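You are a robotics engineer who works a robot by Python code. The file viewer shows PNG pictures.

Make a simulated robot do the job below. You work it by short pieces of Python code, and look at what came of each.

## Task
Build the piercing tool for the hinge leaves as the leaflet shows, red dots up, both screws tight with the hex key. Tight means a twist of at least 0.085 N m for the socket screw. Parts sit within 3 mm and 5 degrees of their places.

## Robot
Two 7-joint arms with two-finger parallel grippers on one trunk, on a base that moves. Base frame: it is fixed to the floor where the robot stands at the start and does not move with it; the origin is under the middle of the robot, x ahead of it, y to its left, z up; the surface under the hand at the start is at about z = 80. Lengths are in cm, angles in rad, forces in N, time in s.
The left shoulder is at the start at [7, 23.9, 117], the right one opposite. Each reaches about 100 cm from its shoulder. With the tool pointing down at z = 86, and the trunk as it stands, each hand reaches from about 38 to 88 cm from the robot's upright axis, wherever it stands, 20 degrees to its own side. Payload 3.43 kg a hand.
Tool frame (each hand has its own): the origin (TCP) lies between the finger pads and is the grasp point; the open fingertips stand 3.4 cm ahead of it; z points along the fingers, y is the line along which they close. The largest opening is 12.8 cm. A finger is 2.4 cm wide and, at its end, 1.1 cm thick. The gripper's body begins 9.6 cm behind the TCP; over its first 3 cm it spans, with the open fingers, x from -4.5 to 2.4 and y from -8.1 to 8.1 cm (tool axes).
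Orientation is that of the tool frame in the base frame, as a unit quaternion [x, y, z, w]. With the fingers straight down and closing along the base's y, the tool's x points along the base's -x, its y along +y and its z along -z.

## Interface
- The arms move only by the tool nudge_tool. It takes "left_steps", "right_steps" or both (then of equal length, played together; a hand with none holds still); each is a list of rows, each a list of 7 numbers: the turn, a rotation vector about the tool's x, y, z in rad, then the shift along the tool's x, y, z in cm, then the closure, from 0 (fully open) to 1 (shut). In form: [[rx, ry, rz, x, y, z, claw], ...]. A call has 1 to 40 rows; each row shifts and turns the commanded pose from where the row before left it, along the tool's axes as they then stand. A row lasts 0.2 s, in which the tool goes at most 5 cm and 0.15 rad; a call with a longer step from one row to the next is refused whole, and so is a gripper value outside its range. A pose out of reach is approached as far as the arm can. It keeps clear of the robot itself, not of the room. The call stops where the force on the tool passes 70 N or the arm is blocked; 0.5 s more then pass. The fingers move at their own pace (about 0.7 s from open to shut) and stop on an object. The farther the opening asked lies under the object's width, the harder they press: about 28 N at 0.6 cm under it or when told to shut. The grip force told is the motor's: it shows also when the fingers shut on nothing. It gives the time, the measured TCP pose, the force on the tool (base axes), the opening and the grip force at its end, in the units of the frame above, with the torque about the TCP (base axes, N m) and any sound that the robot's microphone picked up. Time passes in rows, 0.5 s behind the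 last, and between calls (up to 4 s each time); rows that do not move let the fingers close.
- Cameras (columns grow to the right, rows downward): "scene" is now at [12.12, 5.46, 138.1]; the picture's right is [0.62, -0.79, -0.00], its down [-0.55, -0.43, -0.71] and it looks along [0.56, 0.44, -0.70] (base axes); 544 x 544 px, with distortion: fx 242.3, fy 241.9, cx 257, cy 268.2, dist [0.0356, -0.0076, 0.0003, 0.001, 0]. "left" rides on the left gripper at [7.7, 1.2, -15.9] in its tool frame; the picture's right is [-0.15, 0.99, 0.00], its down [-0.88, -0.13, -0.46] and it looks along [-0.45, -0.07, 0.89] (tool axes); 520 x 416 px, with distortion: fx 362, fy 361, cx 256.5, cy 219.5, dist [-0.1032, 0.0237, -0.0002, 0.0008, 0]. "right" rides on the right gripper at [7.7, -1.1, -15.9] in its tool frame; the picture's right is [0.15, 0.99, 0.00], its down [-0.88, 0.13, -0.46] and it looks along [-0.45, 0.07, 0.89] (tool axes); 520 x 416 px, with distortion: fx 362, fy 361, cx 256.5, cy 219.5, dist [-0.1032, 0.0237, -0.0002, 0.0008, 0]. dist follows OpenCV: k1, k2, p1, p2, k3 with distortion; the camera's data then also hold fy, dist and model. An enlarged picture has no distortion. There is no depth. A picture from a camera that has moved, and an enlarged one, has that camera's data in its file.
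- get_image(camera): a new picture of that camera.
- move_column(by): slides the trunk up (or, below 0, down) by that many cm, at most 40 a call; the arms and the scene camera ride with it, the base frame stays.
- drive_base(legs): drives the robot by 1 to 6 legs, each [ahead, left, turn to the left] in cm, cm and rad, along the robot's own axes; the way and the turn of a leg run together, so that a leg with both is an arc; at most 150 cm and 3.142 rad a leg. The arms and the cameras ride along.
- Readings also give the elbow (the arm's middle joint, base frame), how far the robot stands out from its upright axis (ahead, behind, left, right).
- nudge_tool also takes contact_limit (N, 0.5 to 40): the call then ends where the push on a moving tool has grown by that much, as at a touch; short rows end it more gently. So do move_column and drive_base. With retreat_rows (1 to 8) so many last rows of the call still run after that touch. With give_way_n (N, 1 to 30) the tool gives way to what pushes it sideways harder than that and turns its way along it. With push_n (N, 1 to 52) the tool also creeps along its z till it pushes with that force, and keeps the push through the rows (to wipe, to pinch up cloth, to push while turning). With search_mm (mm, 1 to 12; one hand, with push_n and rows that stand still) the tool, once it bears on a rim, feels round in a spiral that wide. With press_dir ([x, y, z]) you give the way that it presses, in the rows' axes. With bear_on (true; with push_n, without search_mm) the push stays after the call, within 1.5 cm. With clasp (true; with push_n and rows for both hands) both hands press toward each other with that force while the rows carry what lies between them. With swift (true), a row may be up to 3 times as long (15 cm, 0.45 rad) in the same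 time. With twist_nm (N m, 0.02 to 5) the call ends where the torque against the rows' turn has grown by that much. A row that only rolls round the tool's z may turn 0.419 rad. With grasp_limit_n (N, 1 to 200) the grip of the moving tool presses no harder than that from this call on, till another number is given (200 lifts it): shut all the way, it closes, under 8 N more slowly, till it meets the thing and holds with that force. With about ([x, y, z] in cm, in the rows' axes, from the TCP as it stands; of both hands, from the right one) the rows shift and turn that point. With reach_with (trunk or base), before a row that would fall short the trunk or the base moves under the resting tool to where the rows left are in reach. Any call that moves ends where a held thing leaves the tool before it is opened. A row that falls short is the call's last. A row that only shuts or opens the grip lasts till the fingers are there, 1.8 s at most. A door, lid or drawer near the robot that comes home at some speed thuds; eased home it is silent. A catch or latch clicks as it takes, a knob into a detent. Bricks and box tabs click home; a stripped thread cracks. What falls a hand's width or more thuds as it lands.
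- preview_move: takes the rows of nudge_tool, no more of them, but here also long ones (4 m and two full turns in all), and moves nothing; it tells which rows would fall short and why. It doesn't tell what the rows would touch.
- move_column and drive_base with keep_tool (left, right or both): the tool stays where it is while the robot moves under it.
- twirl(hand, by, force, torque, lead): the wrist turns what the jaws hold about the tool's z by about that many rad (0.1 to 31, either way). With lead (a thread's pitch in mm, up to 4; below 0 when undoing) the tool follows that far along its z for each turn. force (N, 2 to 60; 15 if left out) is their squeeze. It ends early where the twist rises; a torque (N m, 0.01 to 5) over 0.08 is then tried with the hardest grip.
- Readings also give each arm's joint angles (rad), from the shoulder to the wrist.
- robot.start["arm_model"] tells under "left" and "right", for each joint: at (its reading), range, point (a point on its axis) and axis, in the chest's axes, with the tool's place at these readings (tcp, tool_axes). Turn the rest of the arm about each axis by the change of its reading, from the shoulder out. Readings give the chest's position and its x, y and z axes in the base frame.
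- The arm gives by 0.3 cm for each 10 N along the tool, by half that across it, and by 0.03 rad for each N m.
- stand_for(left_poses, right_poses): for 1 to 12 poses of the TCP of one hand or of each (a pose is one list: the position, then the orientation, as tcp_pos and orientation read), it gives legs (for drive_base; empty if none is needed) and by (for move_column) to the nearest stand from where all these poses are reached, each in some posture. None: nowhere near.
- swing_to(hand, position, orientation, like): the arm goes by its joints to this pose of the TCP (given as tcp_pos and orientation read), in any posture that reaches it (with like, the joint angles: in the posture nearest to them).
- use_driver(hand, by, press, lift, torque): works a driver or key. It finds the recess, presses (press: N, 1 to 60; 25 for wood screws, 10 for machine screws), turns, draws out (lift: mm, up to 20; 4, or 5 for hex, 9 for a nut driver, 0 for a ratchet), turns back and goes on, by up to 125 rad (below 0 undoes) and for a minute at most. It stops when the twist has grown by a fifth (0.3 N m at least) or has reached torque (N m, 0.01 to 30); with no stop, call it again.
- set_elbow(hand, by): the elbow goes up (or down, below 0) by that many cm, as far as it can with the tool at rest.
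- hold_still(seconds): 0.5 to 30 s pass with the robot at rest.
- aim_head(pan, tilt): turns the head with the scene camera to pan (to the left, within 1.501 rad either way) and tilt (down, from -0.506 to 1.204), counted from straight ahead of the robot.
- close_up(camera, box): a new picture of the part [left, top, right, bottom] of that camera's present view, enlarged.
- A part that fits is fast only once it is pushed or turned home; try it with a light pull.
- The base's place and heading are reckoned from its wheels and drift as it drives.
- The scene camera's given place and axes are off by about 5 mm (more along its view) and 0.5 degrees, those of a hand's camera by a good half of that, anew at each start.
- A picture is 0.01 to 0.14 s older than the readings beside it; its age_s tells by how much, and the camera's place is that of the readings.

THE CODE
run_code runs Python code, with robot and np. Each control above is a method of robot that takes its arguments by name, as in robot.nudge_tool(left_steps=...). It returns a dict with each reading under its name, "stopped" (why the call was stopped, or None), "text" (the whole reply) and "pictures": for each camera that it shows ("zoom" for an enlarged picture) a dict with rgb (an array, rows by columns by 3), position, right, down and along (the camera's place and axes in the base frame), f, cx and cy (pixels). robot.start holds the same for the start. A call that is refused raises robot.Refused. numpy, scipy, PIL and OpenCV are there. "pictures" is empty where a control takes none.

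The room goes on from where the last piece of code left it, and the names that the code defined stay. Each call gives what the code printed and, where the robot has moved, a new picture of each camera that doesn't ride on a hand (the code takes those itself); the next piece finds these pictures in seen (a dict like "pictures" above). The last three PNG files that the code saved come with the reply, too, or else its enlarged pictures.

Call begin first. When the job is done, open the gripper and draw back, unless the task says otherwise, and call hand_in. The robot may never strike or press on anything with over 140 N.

Request:
begin()

```text
The code runs in /workdir/runs/start0.
t: 0.0
left_tcp_pos: [40.69, 43.65, 110.81]
left_orientation: [-0.001, 1.0, 0.0, 0.001]
left_wrist_force: [0.1, 0.3, 0.6]
left_moment: [0.02, -0.02, 0.0]
left_finger_gap: 12.79
left_gripper_force: 0.1
left_joint angles: [-0.073, 2.061, 0.264, 2.166, 2.072, -1.436, 0.648]
left_elbow: [11.81, 61.45, 137.6]
right_tcp_pos: [51.82, 5.32, 115.51]
right_orientation: [0.0, 1.0, 0.001, -0.002]
right_wrist_force: [0.8, 0.0, 0.0]
right_moment: [-0.03, 0.01, -0.02]
right_finger_gap: 12.8
right_gripper_force: 0.2
right_joint angles: [1.796, 0.131, -1.243, 1.628, -1.316, 1.904, -1.564]
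right_elbow: [48.67, -26.65, 127.59]
trunk travel left (down, up): [-65.0, 29.0]
robot x, y, heading: [-0.08, 0.09, 0.0]
stands out: [58.4, 29.9, 70.4, 33.1]
chest position: [0.45, 0.23, 116.94]
chest axes: [[1.0, 0.0, -0.0033], [0.0, 1.0, -0.0019], [0.0033, 0.0019, 1.0]]
head pan, tilt: [0.663, 0.771]
at 0 s; pictures: scene
```

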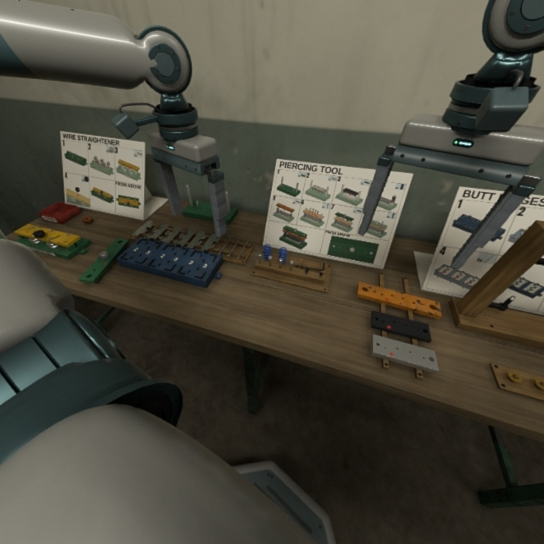

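```python
from PIL import Image
def sv(p,name,s=1):
    im=Image.fromarray(p['rgb'])
    if s!=1: im=im.resize((int(im.width*s),int(im.height*s)),Image.LANCZOS)
    im.save(name)
r=robot.close_up(camera='scene',box=[255,150,415,290]); print(r['text']); sv(r['pictures']['zoom'],'a.png')
print(r['pictures']['zoom']['rgb'].shape)
l=robot.get_image(camera='left'); sv(l['pictures']['left'],'l.png',2)
l=robot.get_image(camera='right'); sv(l['pictures']['right'],'r.png',2)
print(robot.start.keys()); print(robot.start['arm_model'])
print({k:v for k,v in l['pictures']['right'].items() if k!='rgb'})
```

```text
3.45 times; it has an f, cx and cy of its own
(544, 544, 3)
dict_keys(['stopped', 'text', 't', 'left_tcp_pos', 'left_orientation', 'left_wrist_force', 'left_moment', 'left_finger_gap', 'left_gripper_force', 'left_joint angles', 'left_elbow', 'right_tcp_pos', 'right_orientation', 'right_wrist_force', 'right_moment', 'right_finger_gap', 'right_gripper_force', 'right_joint angles', 'right_elbow', 'trunk travel left (down, up)', 'robot x, y, heading', 'stands out', 'chest position', 'chest axes', 'head pan, tilt', 'pictures', 'arm_model'])
{'left': {'at': [-0.07418, 2.06088, 0.26424, 2.16578, 2.07101, -1.43693, 0.64682], 'range': [[-1.15192, 2.96706], [-0.40143, 2.56563], [-2.56563, 2.56563], [0.03491, 2.51327], [-2.86234, 2.86234], [-2.00713, 2.00713], [-3.00197, 3.00197]], 'point': [[6.61, 16.11, 0.09], [6.61, 23.72, 0.1], [7.04, 35.05, 6.16], [11.23, 61.08, 20.82], [21.65, 56.82, 20.98], [39.78, 43.17, 17.99], [39.81, 43.19, 12.49]], 'axis': [[0.0, -1.0, -0.0019], [0.9975, 0.0001, -0.0707], [-0.0333, -0.8814, -0.4712], [0.2003, 0.456, -0.8671], [-0.7922, 0.5961, 0.1305], [-0.6018, -0.7986, -0.0059], [-0.0059, -0.003, 1.0]], 'slides': [False, False, False, False, False, False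, False], 'tcp': [39.92, 43.24, -5.61], 'tool_axes': [[-1.0, -0.001, -0.0059], [-0.001, 1.0, 0.003], [0.0059, 0.003, -1.0]]}, 'right': {'at': [1.79559, 0.1316, -1.24337, 1.62892, -1.31598, 1.90363, -1.56451], 'range': [[-1.15192, 2.96706], [-0.40143, 2.56563], [-2.56563, 2.56563], [0.03491, 2.51327], [-2.86234, 2.86234], [-2.00713, 2.00713], [-3.00197, 3.00197]], 'point': [[6.61, -16.55, 0.03], [6.61, -24.16, 0.01], [19.02, -25.85, 2.89], [48.14, -26.74, 10.73], [51.21, -16.82, 15.07], [51.03, 4.79, 22.61], [51.06, 4.81, 17.11]], 'axis': [[0.0, -1.0, -0.0019], [0.2262, 0.0018, -0.9741], [0.9657, -0.1316, 0.224], [-0.2552, -0.3205, 0.9122], [-0.0079, 0.9441, 0.3295], [-1.0, -0.0063, -0.0058], [0.0057, 0.0029, -1.0]], 'slides': [False, False, False, False, False, False, False], 'tcp': [51.16, 4.86, -0.99], 'tool_axes': [[-1.0, -0.0001, -0.0057], [-0.0001, 1.0, 0.0029], [0.0057, 0.0029, -1.0]]}}
{'position': array([ 44.26,   4.2 , 131.42]), 'right': array([-0.1462,  0.9892, -0.0012]), 'down': array([0.8805, 0.1307, 0.4556]), 'along': array([ 0.4508,  0.0656, -0.8902]), 'f': 362.0, 'cx': 256.5, 'cy': 219.5, 'fy': 361.0, 'dist': array([-0.1032,  0.0237, -0.0002,  0.0008,  0.    ]), 'model': 'radial', 'age_s': 0.103}
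at 0 s; pictures: a.png, l.png, r.png
```

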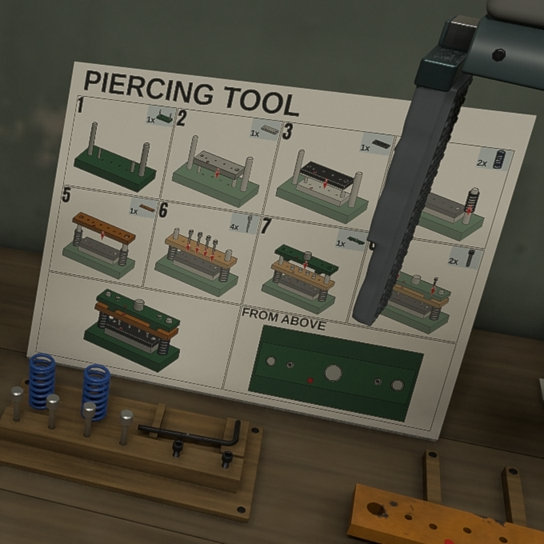

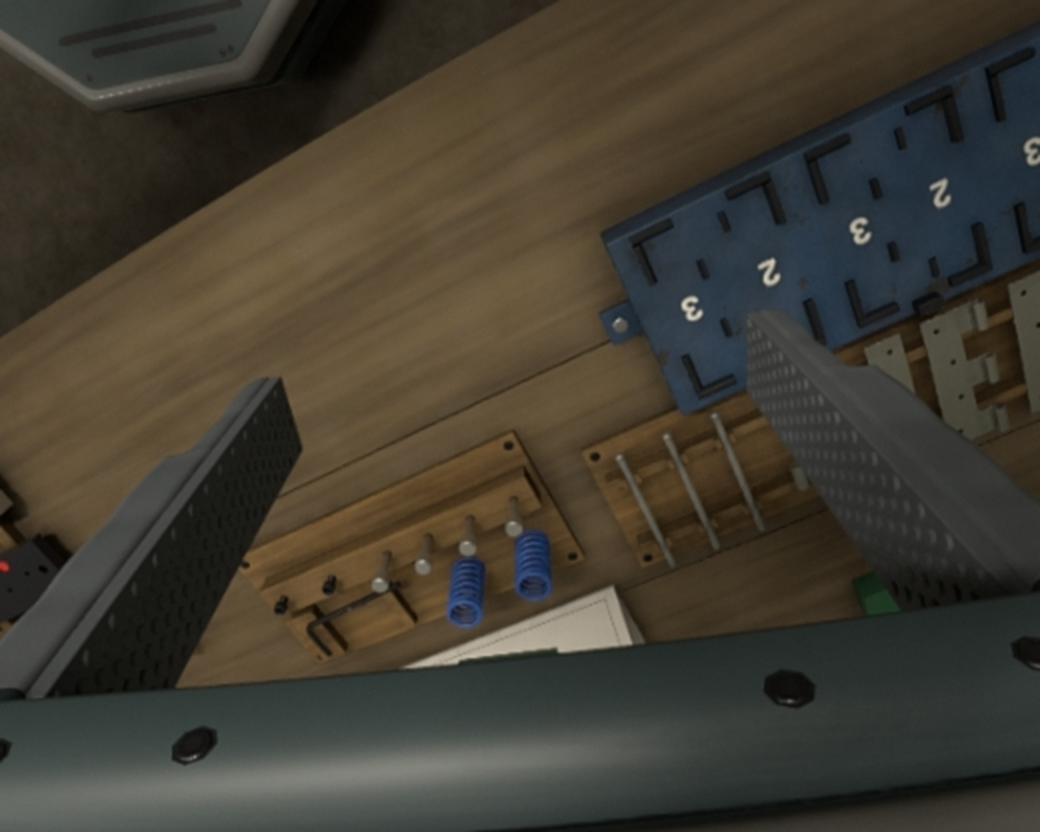

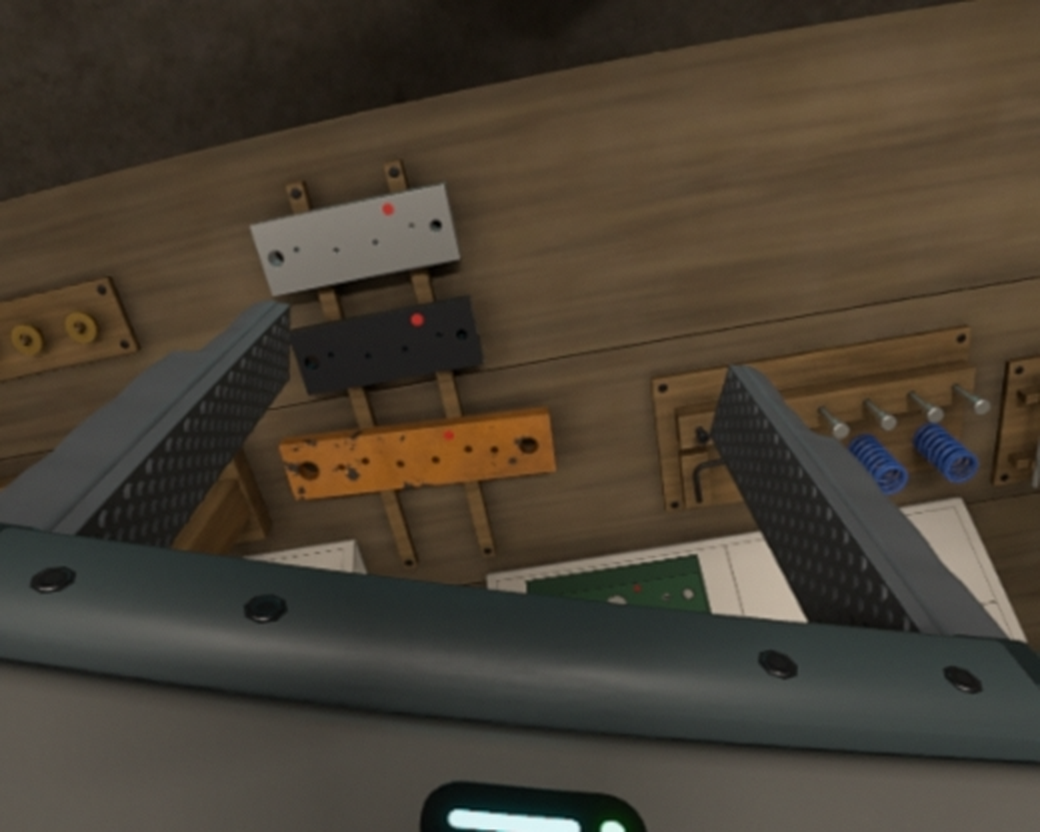

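```python
r=robot.close_up(camera='scene',box=[0,120,160,300]); sv(r['pictures']['zoom'],'a.png',1.7)
r=robot.close_up(camera='scene',box=[120,170,270,300]); sv(r['pictures']['zoom'],'b.png',1.7)
r=robot.close_up(camera='scene',box=[344,180,544,410]); sv(r['pictures']['zoom'],'c.png',1.7)
print({k:v for k,v in r['pictures']['zoom'].items() if k!='rgb'})
```

```text
{'position': array([ 12.12,   5.46, 138.1 ]), 'right': array([ 6.156e-01, -7.881e-01, -6.000e-04]), 'down': array([-0.5521, -0.4307, -0.7139]), 'along': array([ 0.5624,  0.4398, -0.7003]), 'f': 579.5, 'cx': -120.7, 'cy': 209.4, 'age_s': 0.1}
at 0 s; pictures: a.png, b.png, c.png
```

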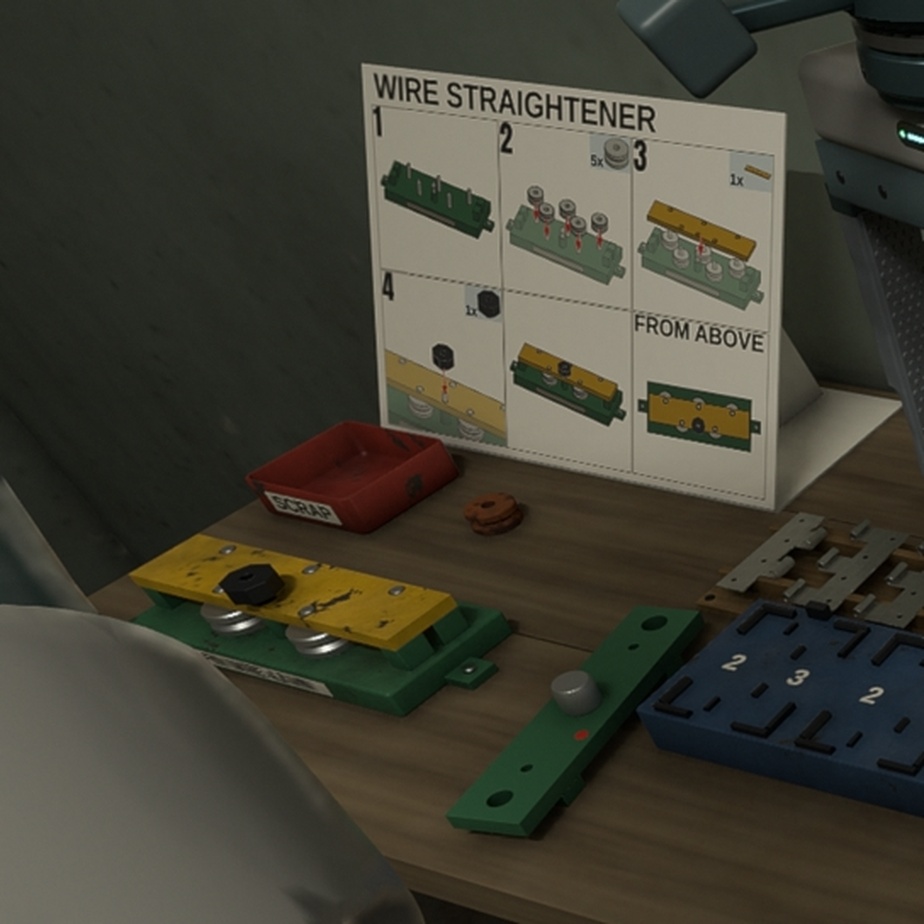

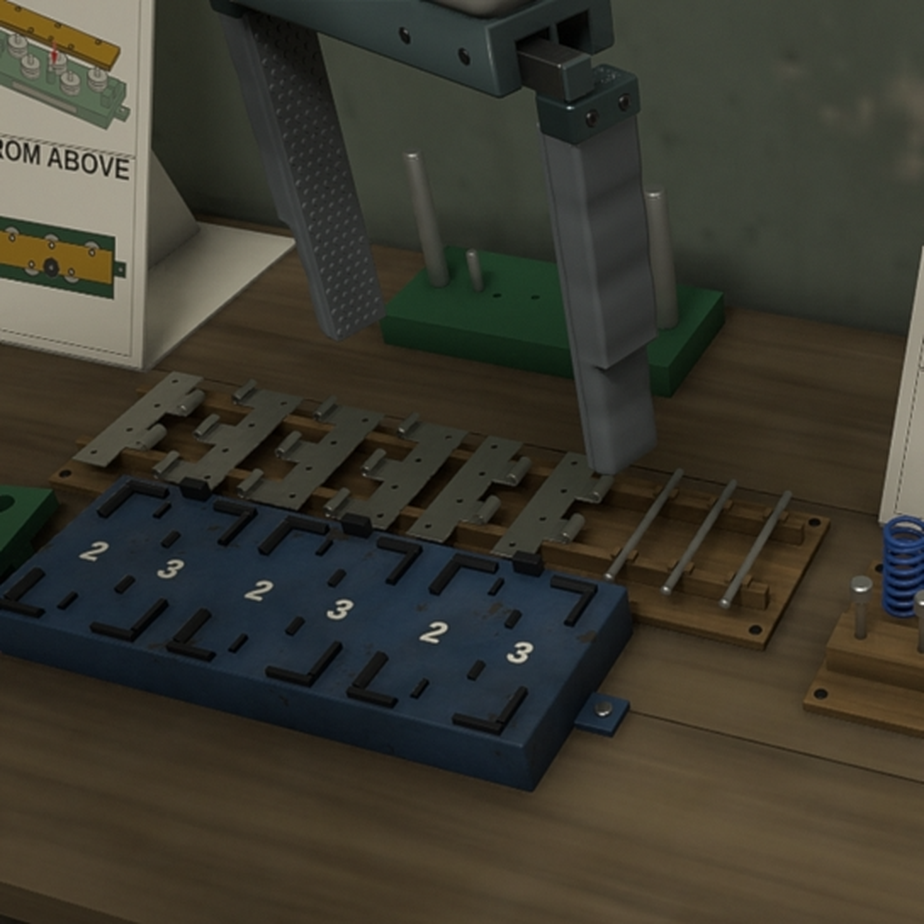

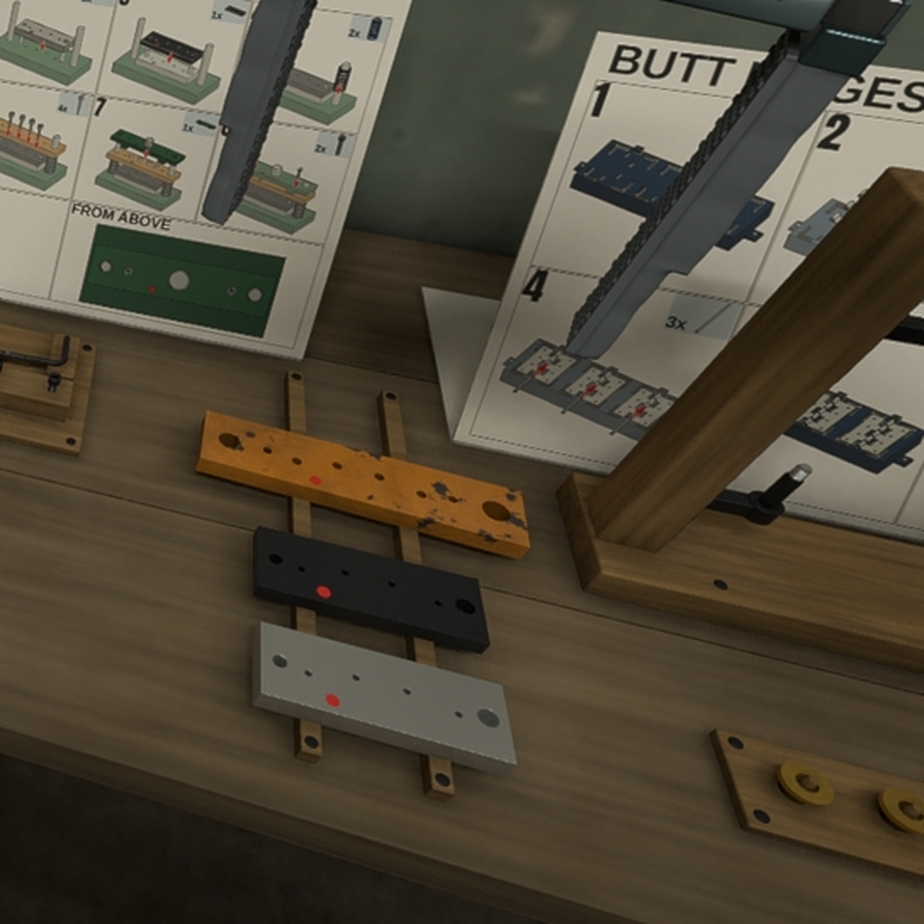

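```python
import cv2, time, json
from scipy.spatial.transform import Rotation as Rot, Slerp
np.set_printoptions(precision=3,suppress=True,linewidth=150)
S={'last':robot.start}
claw={'left':0.0,'right':0.0}
def upd(r):
    if 'left_tcp_pos' in r: S['last']=r
    return r
def pose(h,r=None):
    r=r or S['last']
    return np.array(r[h+'_tcp_pos'],float), Rot.from_quat(r[h+'_orientation']).as_matrix()
def brief(r,h):
    p,R=pose(h,r)
    print(f"t={r['t']} {h} p={p} yaw={np.degrees(yaw_of(R)):.2f} z={R[:,2]} F={r[h+'_wrist_force']} M={r[h+'_moment']} gap={r[h+'_finger_gap']} gf={r[h+'_gripper_force']} stop={r['stopped']}")
def Rdown(yaw):
    # fingers down; yaw=0: tool x=-X, y=+Y
    return Rot.from_euler('z',yaw).as_matrix()@np.diag([-1.,1,-1])
def yaw_of(R):
    return np.arctan2(-R[0,1],R[1,1])
def rows_to(p0,R0,p1,R1,c,step=4.0,rstep=0.13,n=None):
    rv=Rot.from_matrix(R0.T@R1).as_rotvec()
    d=np.array(p1,float)-p0
    n=n or max(1,int(np.ceil(np.linalg.norm(d)/step)),int(np.ceil(np.linalg.norm(rv)/rstep)))
    rows=[];R=R0.copy();dR=Rot.from_rotvec(rv/n).as_matrix()
    for i in range(n):
        rows.append([float(x) for x in list(rv/n)+list(R.T@d/n)+[c]])
        R=R@dR
    return rows
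def nud(h,rows,**k):
    r=robot.nudge_tool(**{h+'_steps':rows},**k); upd(r); claw[h]=rows[-1][6]; return r
def goto(h,p1,R1=None,c=None,step=4.0,rstep=0.13,show=True,n=None,**k):
    p0,R0=pose(h)
    if R1 is None: R1=R0
    if c is None: c=claw[h]
    rows=rows_to(p0,R0,p1,R1,c,step,rstep,n)
    for i in range(0,len(rows),40):
        r=nud(h,rows[i:i+40],**k)
        if r['stopped']: break
    if show: brief(r,h)
    return r
r=goto('right',[48,0,130])
print(r['text'])
r=robot.close_up(camera='scene',box=[268,158,348,238]); sv(r['pictures']['zoom'],'a.png',1.8)
r=robot.close_up(camera='scene',box=[325,165,415,255]); sv(r['pictures']['zoom'],'b.png',1.8)
r=robot.close_up(camera='scene',box=[260,205,390,275]); sv(r['pictures']['zoom'],'c.png',1.8)
```

```text
t=2.5 right p=[ 48.08  -0.24 130.43] yaw=-0.00 z=[-0.004  0.    -1.   ] F=[0.4, 0.3, -0.2] M=[0.02, -0.02, -0.02] gap=12.8 gf=0.2 stop=None
t: 2.5
left_tcp_pos: [40.68, 43.64, 110.79]
left_orientation: [-0.001, 1.0, 0.0, 0.0]
left_wrist_force: [-0.3, 0.2, -0.3]
left_moment: [-0.02, 0.0, -0.02]
left_finger_gap: 12.79
left_gripper_force: 0.0
left_joint angles: [-0.077, 2.061, 0.264, 2.164, 2.072, -1.436, 0.646]
left_elbow: [11.81, 61.45, 137.6]
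right_tcp_pos: [48.08, -0.24, 130.43]
right_orientation: [0.0, 1.0, 0.0, -0.002]
right_wrist_force: [0.4, 0.3, -0.2]
right_moment: [0.02, -0.02, -0.02]
right_finger_gap: 12.8
right_gripper_force: 0.2
right_joint angles: [2.274, 0.26, -1.515, 1.539, -0.885, 1.801, -1.759]
right_elbow: [39.23, -31.99, 144.53]
right joints allow a turn about the tool's z of: [5.411, -1.396]
trunk travel left (down, up): [-65.0, 29.0]
robot x, y, heading: [-0.08, 0.09, 0.0]
stands out: [52.6, 29.9, 70.4, 38.3]
chest position: [0.41, 0.2, 116.95]
chest axes: [[1.0, 0.0, -0.003], [0.0, 1.0, -0.0016], [0.003, 0.0016, 1.0]]
head pan, tilt: [0.663, 0.771]
at 2 s; pictures: scene, a.png, b.png, c.png
```

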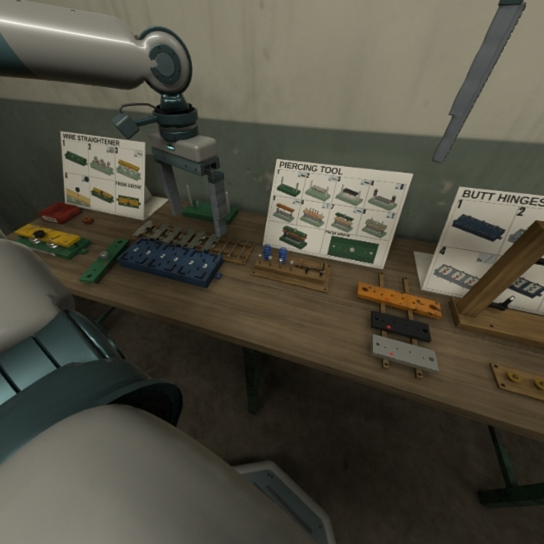

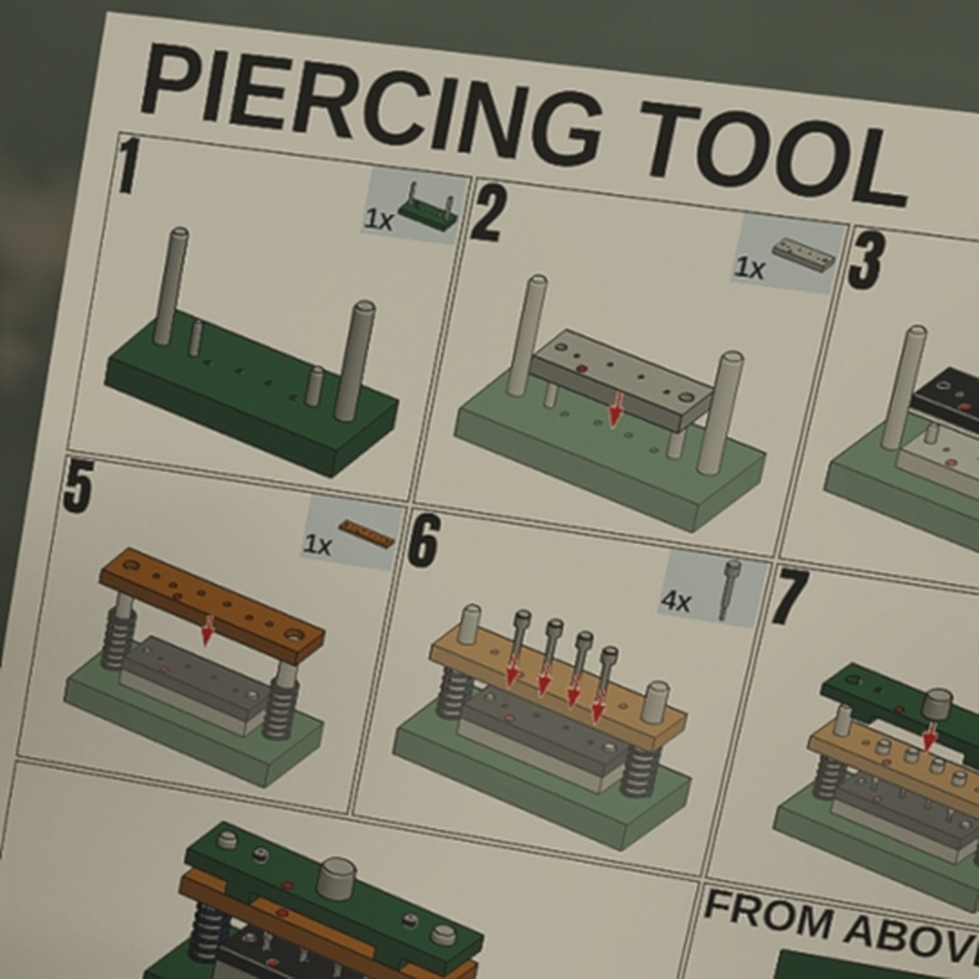

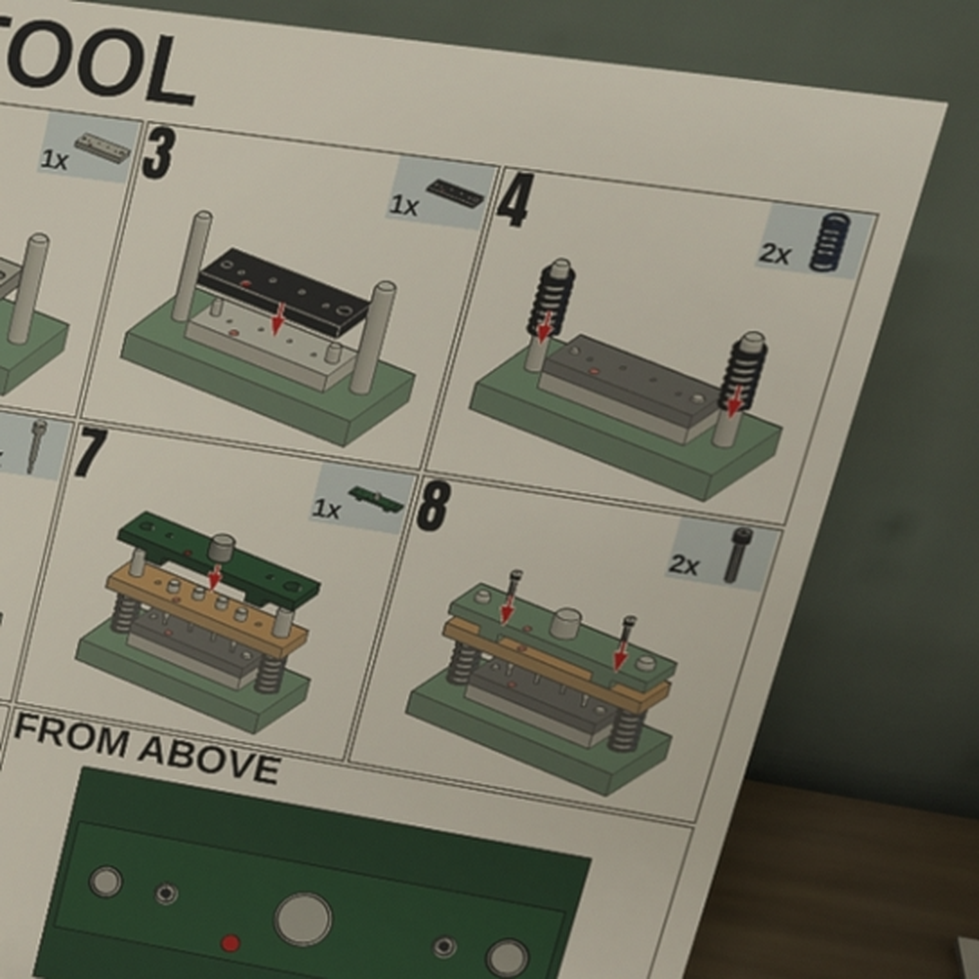

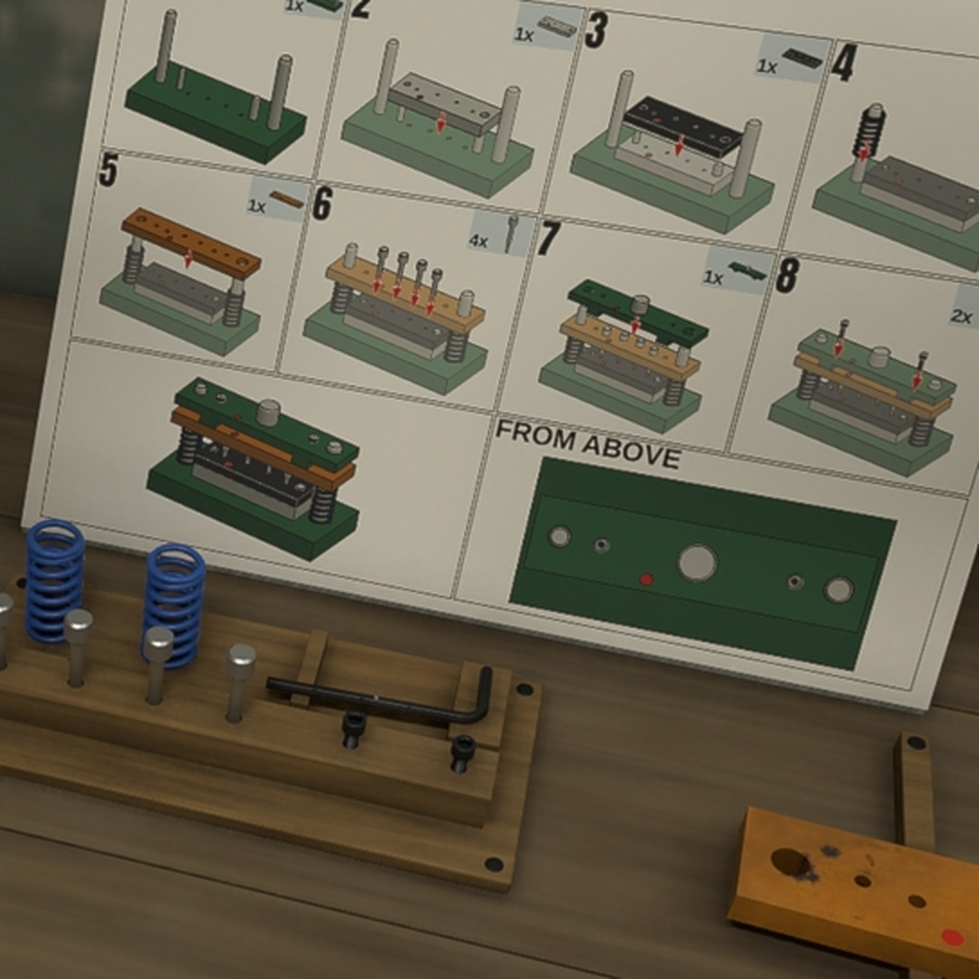

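```python
def Kof(p):
    return np.array([[p['f'],0,p['cx']],[0,p.get('fy',p['f']),p['cy']],[0,0,1.]])
def Rof(p):
    R=np.array([p['right'],p['down'],p['along']],float).T
    U,_,Vt=np.linalg.svd(R); return U@Vt
def ray(p,u,v):
    if 'dist' in p and p['dist'] is not None:
        x=cv2.undistortPoints(np.array([[[u,v]]],float),Kof(p),np.array(p['dist'],float))[0,0]
    else:
        x=np.array([(u-p['cx'])/p['f'],(v-p['cy'])/p.get('fy',p['f'])])
    d=Rof(p)@np.array([x[0],x[1],1.]); return np.array(p['position'],float),d/np.linalg.norm(d)
def onz(p,u,v,z):
    o,d=ray(p,u,v); return o+d*(z-o[2])/d[2]
def proj(p,X):
    X=np.atleast_2d(np.array(X,float)); Xc=(X-np.array(p['position']))@Rof(p)
    dist=np.array(p['dist'],float) if 'dist' in p and p['dist'] is not None else np.zeros(5)
    uv,_=cv2.projectPoints(Xc,np.zeros(3),np.zeros(3),Kof(p),dist); return uv[:,0]
def tri(obs):
    A=np.zeros((3,3));b=np.zeros(3);L=[]
    for p,u,v in obs:
        o,d=ray(p,u,v); M=np.eye(3)-np.outer(d,d); A+=M;b+=M@o;L.append((M,o))
    X=np.linalg.solve(A,b); return X,[round(float(np.linalg.norm(M@(X-o))),3) for M,o in L]
sc=seen['scene']
for n,(u,v,z) in dict(edge1=(100,304,80),edge2=(300,363,80),edge3=(540,436,80),back1=(240,212,80),back2=(420,241,80),shoe=(208,211,82),top=(103,258,82),tray=(291,275,80),gray=(404,352,82),black=(400,324,82),orange=(399,299,82),blue=(170,262,82),leafL=(262,246,80),leafR=(384,269,80),wsR=(145,220,80),standL=(456,326,80)).items():
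    print(n,onz(sc,u,v,z))
# ortho view
def ortho(p,z,xr,yr,res,yaw=0,org=(0,0)):
    xs=np.arange(xr[1],xr[0],-res); ys=np.arange(yr[1],yr[0],-res)
    Y,X=np.meshgrid(ys,xs); c,s=np.cos(yaw),np.sin(yaw)
    P=np.stack([org[0]+c*X-s*Y,org[1]+s*X+c*Y,np.full(X.shape,z)],-1).reshape(-1,3)
    Xc=(P-np.array(p['position']))@Rof(p)
    x=Xc[:,0]/Xc[:,2];y=Xc[:,1]/Xc[:,2]
    if 'dist' in p and p['dist'] is not None:
        k1,k2,p1,p2,k3=p['dist']; r2=x*x+y*y; f=1+k1*r2+k2*r2**2+k3*r2**3
        x,y=x*f+2*p1*x*y+p2*(r2+2*x*x),y*f+p1*(r2+2*y*y)+2*p2*x*y
        x[r2>3]=1e3
    u=(x*p['f']+p['cx']).reshape(X.shape).astype(np.float32);v=(y*p.get('fy',p['f'])+p['cy']).reshape(X.shape).astype(np.float32)
    return cv2.remap(p['rgb'],u,v,cv2.INTER_CUBIC)
o=ortho(sc,80,(0,110),(-30,130),0.15); Image.fromarray(o).save('a.png')
```

```text
edge1 [18.427 69.172 80.   ]
edge2 [39.184 13.365 80.   ]
edge3 [ 55.794 -30.624  80.   ]
back1 [82.51  70.164 80.   ]
back2 [108.559   2.251  80.   ]
shoe [72.119 79.408 82.   ]
top [28.72  85.318 82.   ]
tray [63.196 31.045 80.   ]
gray [56.186 -5.086 82.   ]
black [63.801 -2.142 82.   ]
orange [72.404  0.459 82.   ]
blue [41.425 65.79  82.   ]
leafL [69.416 47.861 80.   ]
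leafR [84.886  7.893 80.   ]
wsR [52.585 97.756 80.   ]
standL [ 74.251 -14.199  80.   ]
at 2 s; pictures: a.png
```

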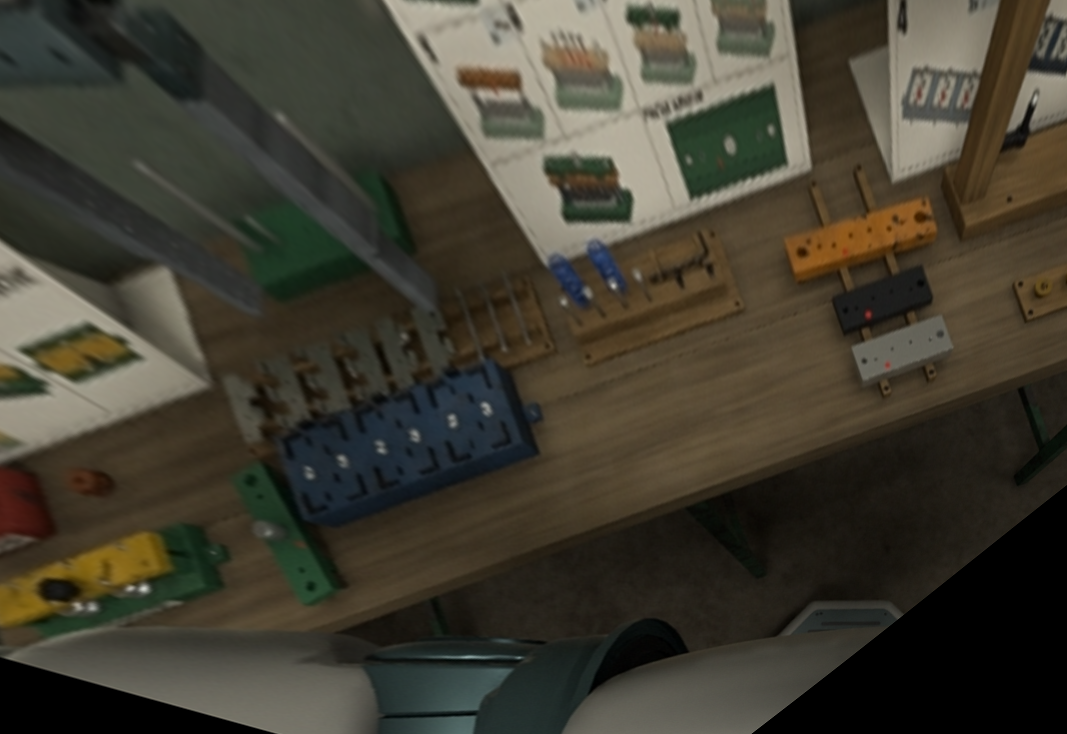

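```python
TH=np.radians(20.5)
def Bm(th=None):
    return Rot.from_euler('z',TH if th is None else th).as_matrix()
def toB(P): return np.array(P,float)@Bm()
def frB(P): return np.array(P,float)@Bm().T
for n,(u,v,z) in dict(foot=(253,412,0),foot2=(479,493,0),foot3=(544,485,0),base1=(275,463,25),base2=(331,520,25)).items(): print(n,toB(onz(sc,u,v,z)))
r=upd(robot.aim_head(pan=0.36,tilt=1.15)); print(r['pictures'].keys())
p=robot.get_image(camera='scene')['pictures']['scene']; sv(p,'a.png',1.8); sc_down=p
```

```text
foot [48.222 14.129  0.   ]
foot2 [ 49.213 -82.905   0.   ]
foot3 [  60.388 -109.106    0.   ]
base1 [28.938 -0.898 25.   ]
base2 [ 20.853 -21.301  25.   ]
dict_keys([])
at 4 s; pictures: scene, a.png
```

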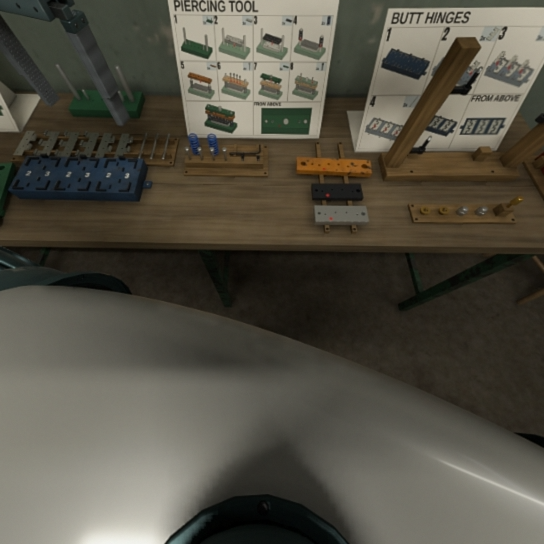

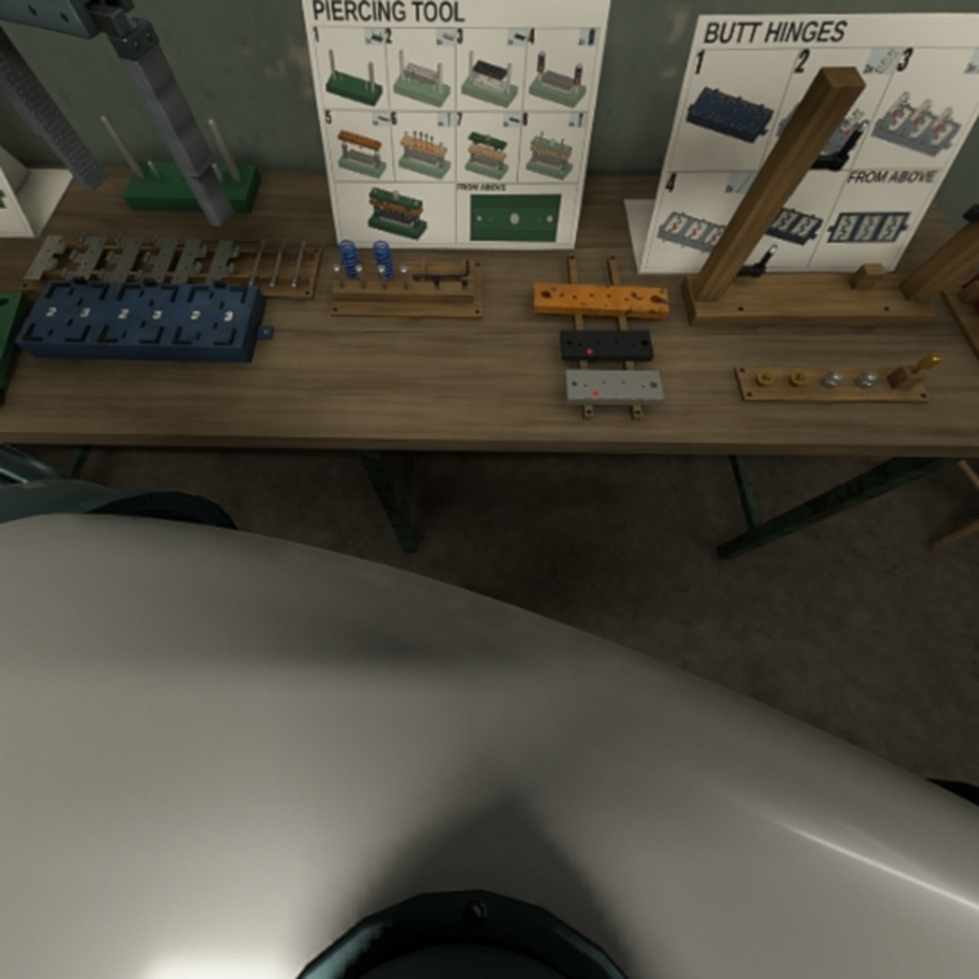

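```python
r=upd(robot.aim_head(pan=0.6,tilt=0.7))
r=goto('left',[40.7,43.6,120])
r=upd(robot.drive_base(legs=[[-2.3,29,0]])); print(r['text'])
```

```text
t=7.1 left p=[ 40.37  43.51 120.17] yaw=0.11 z=[ 0.  0. -1.] F=[-0.1, -0.2, 0.0] M=[0.05, -0.04, 0.03] gap=12.79 gf=0.1 stop=None
t: 9.9
left_tcp_pos: [37.86, 72.35, 120.36]
left_orientation: [-0.004, 1.0, -0.001, -0.002]
left_wrist_force: [-0.1, 0.6, 0.2]
left_moment: [0.03, 0.02, 0.0]
left_finger_gap: 12.79
left_gripper_force: 0.1
left_joint angles: [-0.003, 2.161, 0.346, 2.016, 2.241, -1.581, 0.557]
left_elbow: [7.47, 87.55, 141.5]
right_tcp_pos: [45.75, 28.46, 130.39]
right_orientation: [-0.003, 1.0, -0.001, -0.001]
right_wrist_force: [-0.3, -0.6, 0.8]
right_moment: [0.0, -0.02, -0.03]
right_finger_gap: 12.8
right_gripper_force: 0.0
right_joint angles: [2.274, 0.26, -1.513, 1.539, -0.883, 1.801, -1.759]
right_elbow: [36.87, -2.92, 144.57]
trunk travel left (down, up): [-65.0, 29.0]
robot x, y, heading: [-2.08, 28.56, 0.007]
stands out: [52.6, 29.9, 67.9, 38.4]
chest position: [-1.96, 28.83, 116.95]
chest axes: [[1.0, 0.0046, -0.003], [-0.0046, 1.0, -0.001], [0.003, 0.0011, 1.0]]
head pan, tilt: [0.6, 0.702]
at 10 s; pictures: scene
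```

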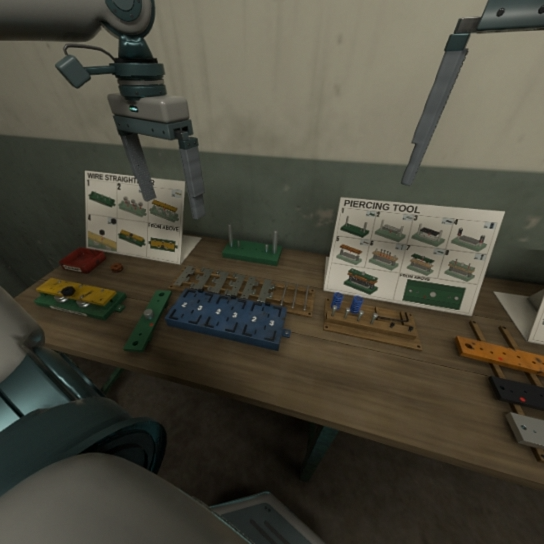

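```python
def zoom(cam,box):
    return robot.close_up(camera=cam,box=[float(b) for b in box])['pictures']['zoom']
def pic(cam): return robot.get_image(camera=cam)['pictures'][cam]
z1=zoom('scene',[207,200,297,290]); sv(z1,'a.png',2)
z2=zoom('scene',[105,275,195,365]); sv(z2,'b.png',2)
z3=zoom('scene',[318,268,428,378]); sv(z3,'c.png',2)
```

```text
at 10 s; pictures: a.png, b.png, c.png
```

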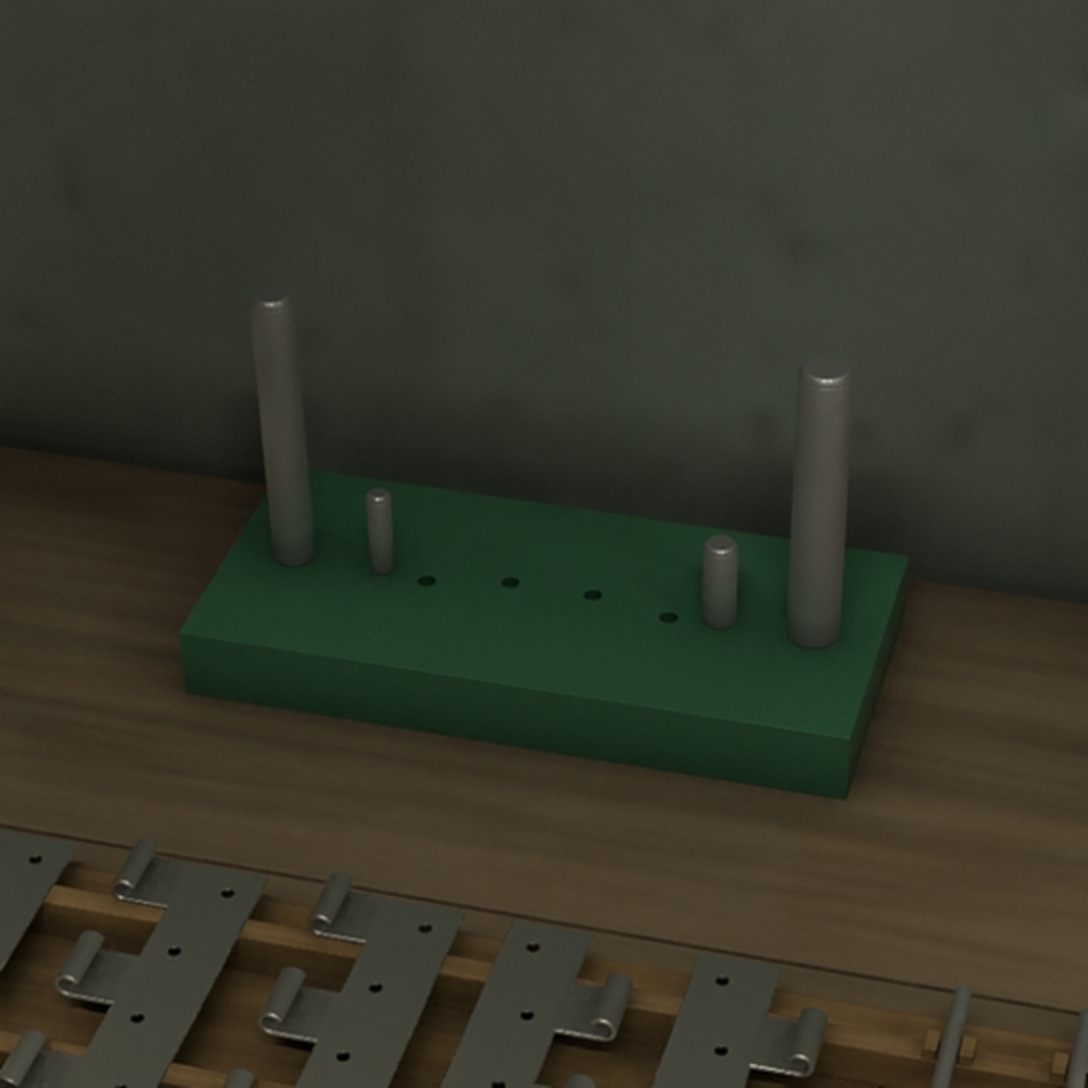

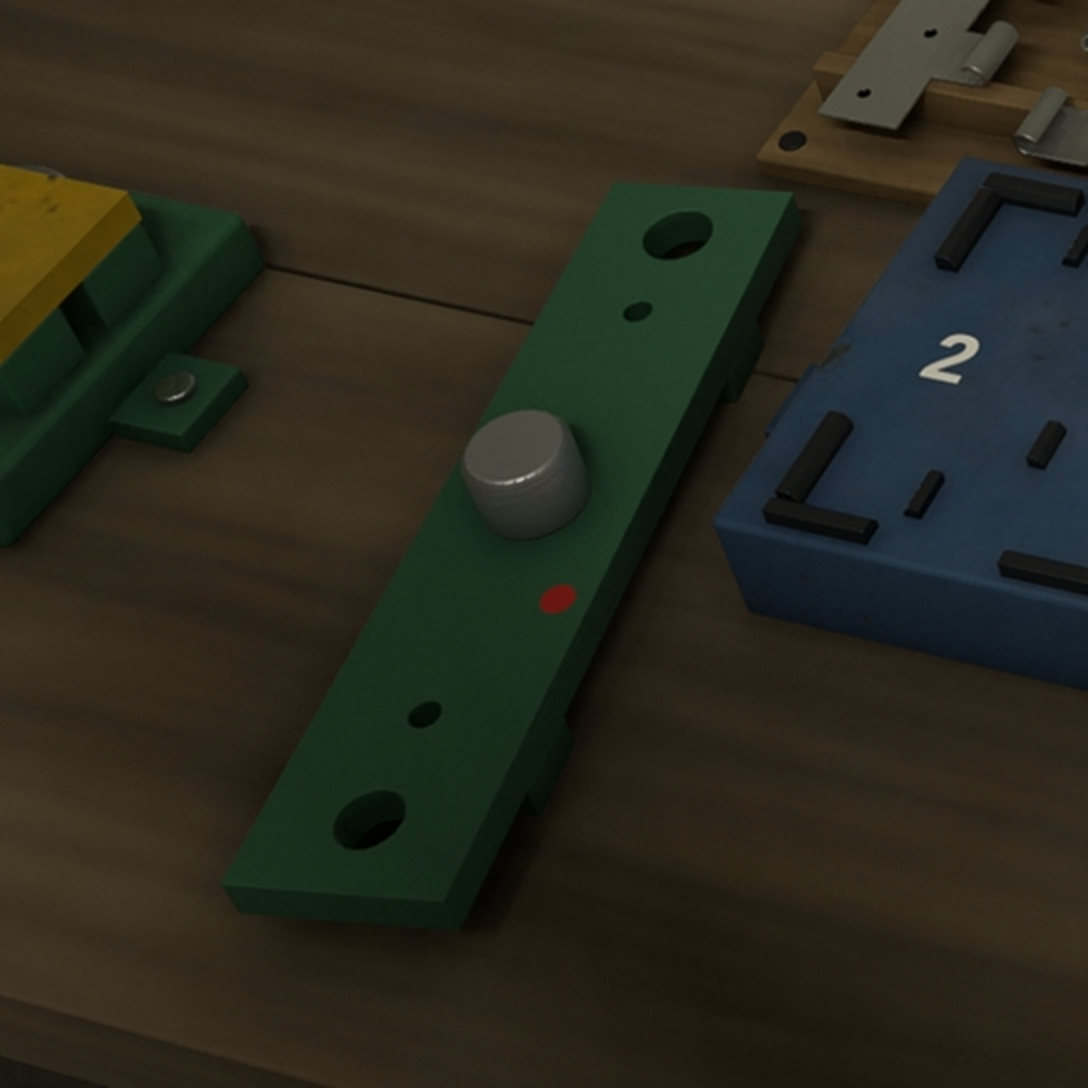

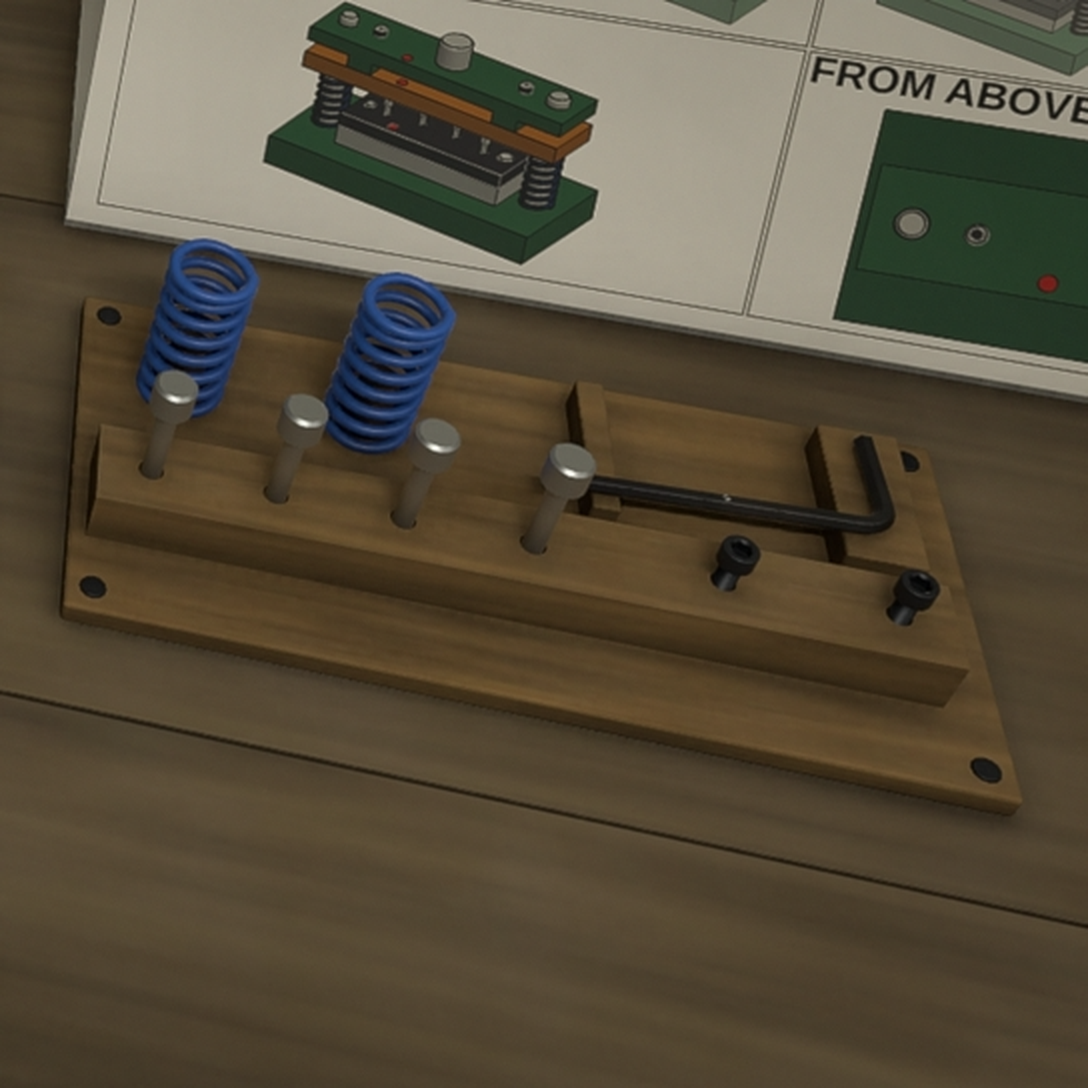

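```python
def zabove(p,u,v,xy):
    o,d=ray(p,u,v); t=((np.array(xy[:2])-o[:2])@d[:2])/(d[:2]@d[:2]); return o+t*d
A=onz(z1,187/2,693/2,80);B=onz(z1,846/2,799/2,80);print(toB(A),toB(B),np.linalg.norm(A-B))
zt=zabove(z1,180/2,634/2,A)[2]; print(zt,zabove(z1,849/2,738/2,B))
for n,(u,v) in dict(fl=(180,634),fr=(849,738),br=(908,556),p1=(294,555),p2=(814,634),d1=(383,568),d2=(720,618),h1=(427,581),h2=(511,583),h3=(592,595),h4=(668,618)).items(): print(n,toB(onz(z1,u/2,v/2,zt)))
print(toB(zabove(z1,271/2,297/2,onz(z1,294/2,555/2,zt))),toB(zabove(z1,825/2,368/2,onz(z1,814/2,634/2,zt))),toB(zabove(z1,720/2,542/2,onz(z1,720/2,618/2,zt))))
print('back edge',toB(onz(z1,0,446/2,80)),toB(onz(z1,1087/2,603/2,80)))
r=goto('left',frB([76,49,118]),Rdown(TH))
p=pic('left'); sv(p,'a.png',2)
```

```text
[91.57  59.811 80.   ] [91.488 37.935 80.   ] 21.87653918363028
82.3984065130702 [72.392 67.604 82.439]
fl [91.57  59.813 82.398]
fr [91.534 37.978 82.398]
br [101.551  37.842  82.398]
p1 [96.638 57.676 82.398]
p2 [96.527 40.044 82.398]
d1 [96.647 54.578 82.398]
d2 [96.638 43.161 82.398]
h1 [96.295 52.952 82.398]
h2 [96.859 50.241 82.398]
h3 [96.857 47.493 82.398]
h4 [96.228 44.793 82.398]
[96.625 57.71  92.178] [96.507 40.164 92.301] [96.623 43.233 85.38 ]
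back edge [103.773  71.571  80.   ] [103.707  31.9    80.   ]
t=11.7 left p=[ 54.37  72.75 117.85] yaw=20.28 z=[ 0.006  0.001 -1.   ] F=[-0.2, -0.1, 0.9] M=[0.01, -0.02, -0.03] gap=12.79 gf=0.0 stop=None
at 12 s; pictures: scene, a.png
```

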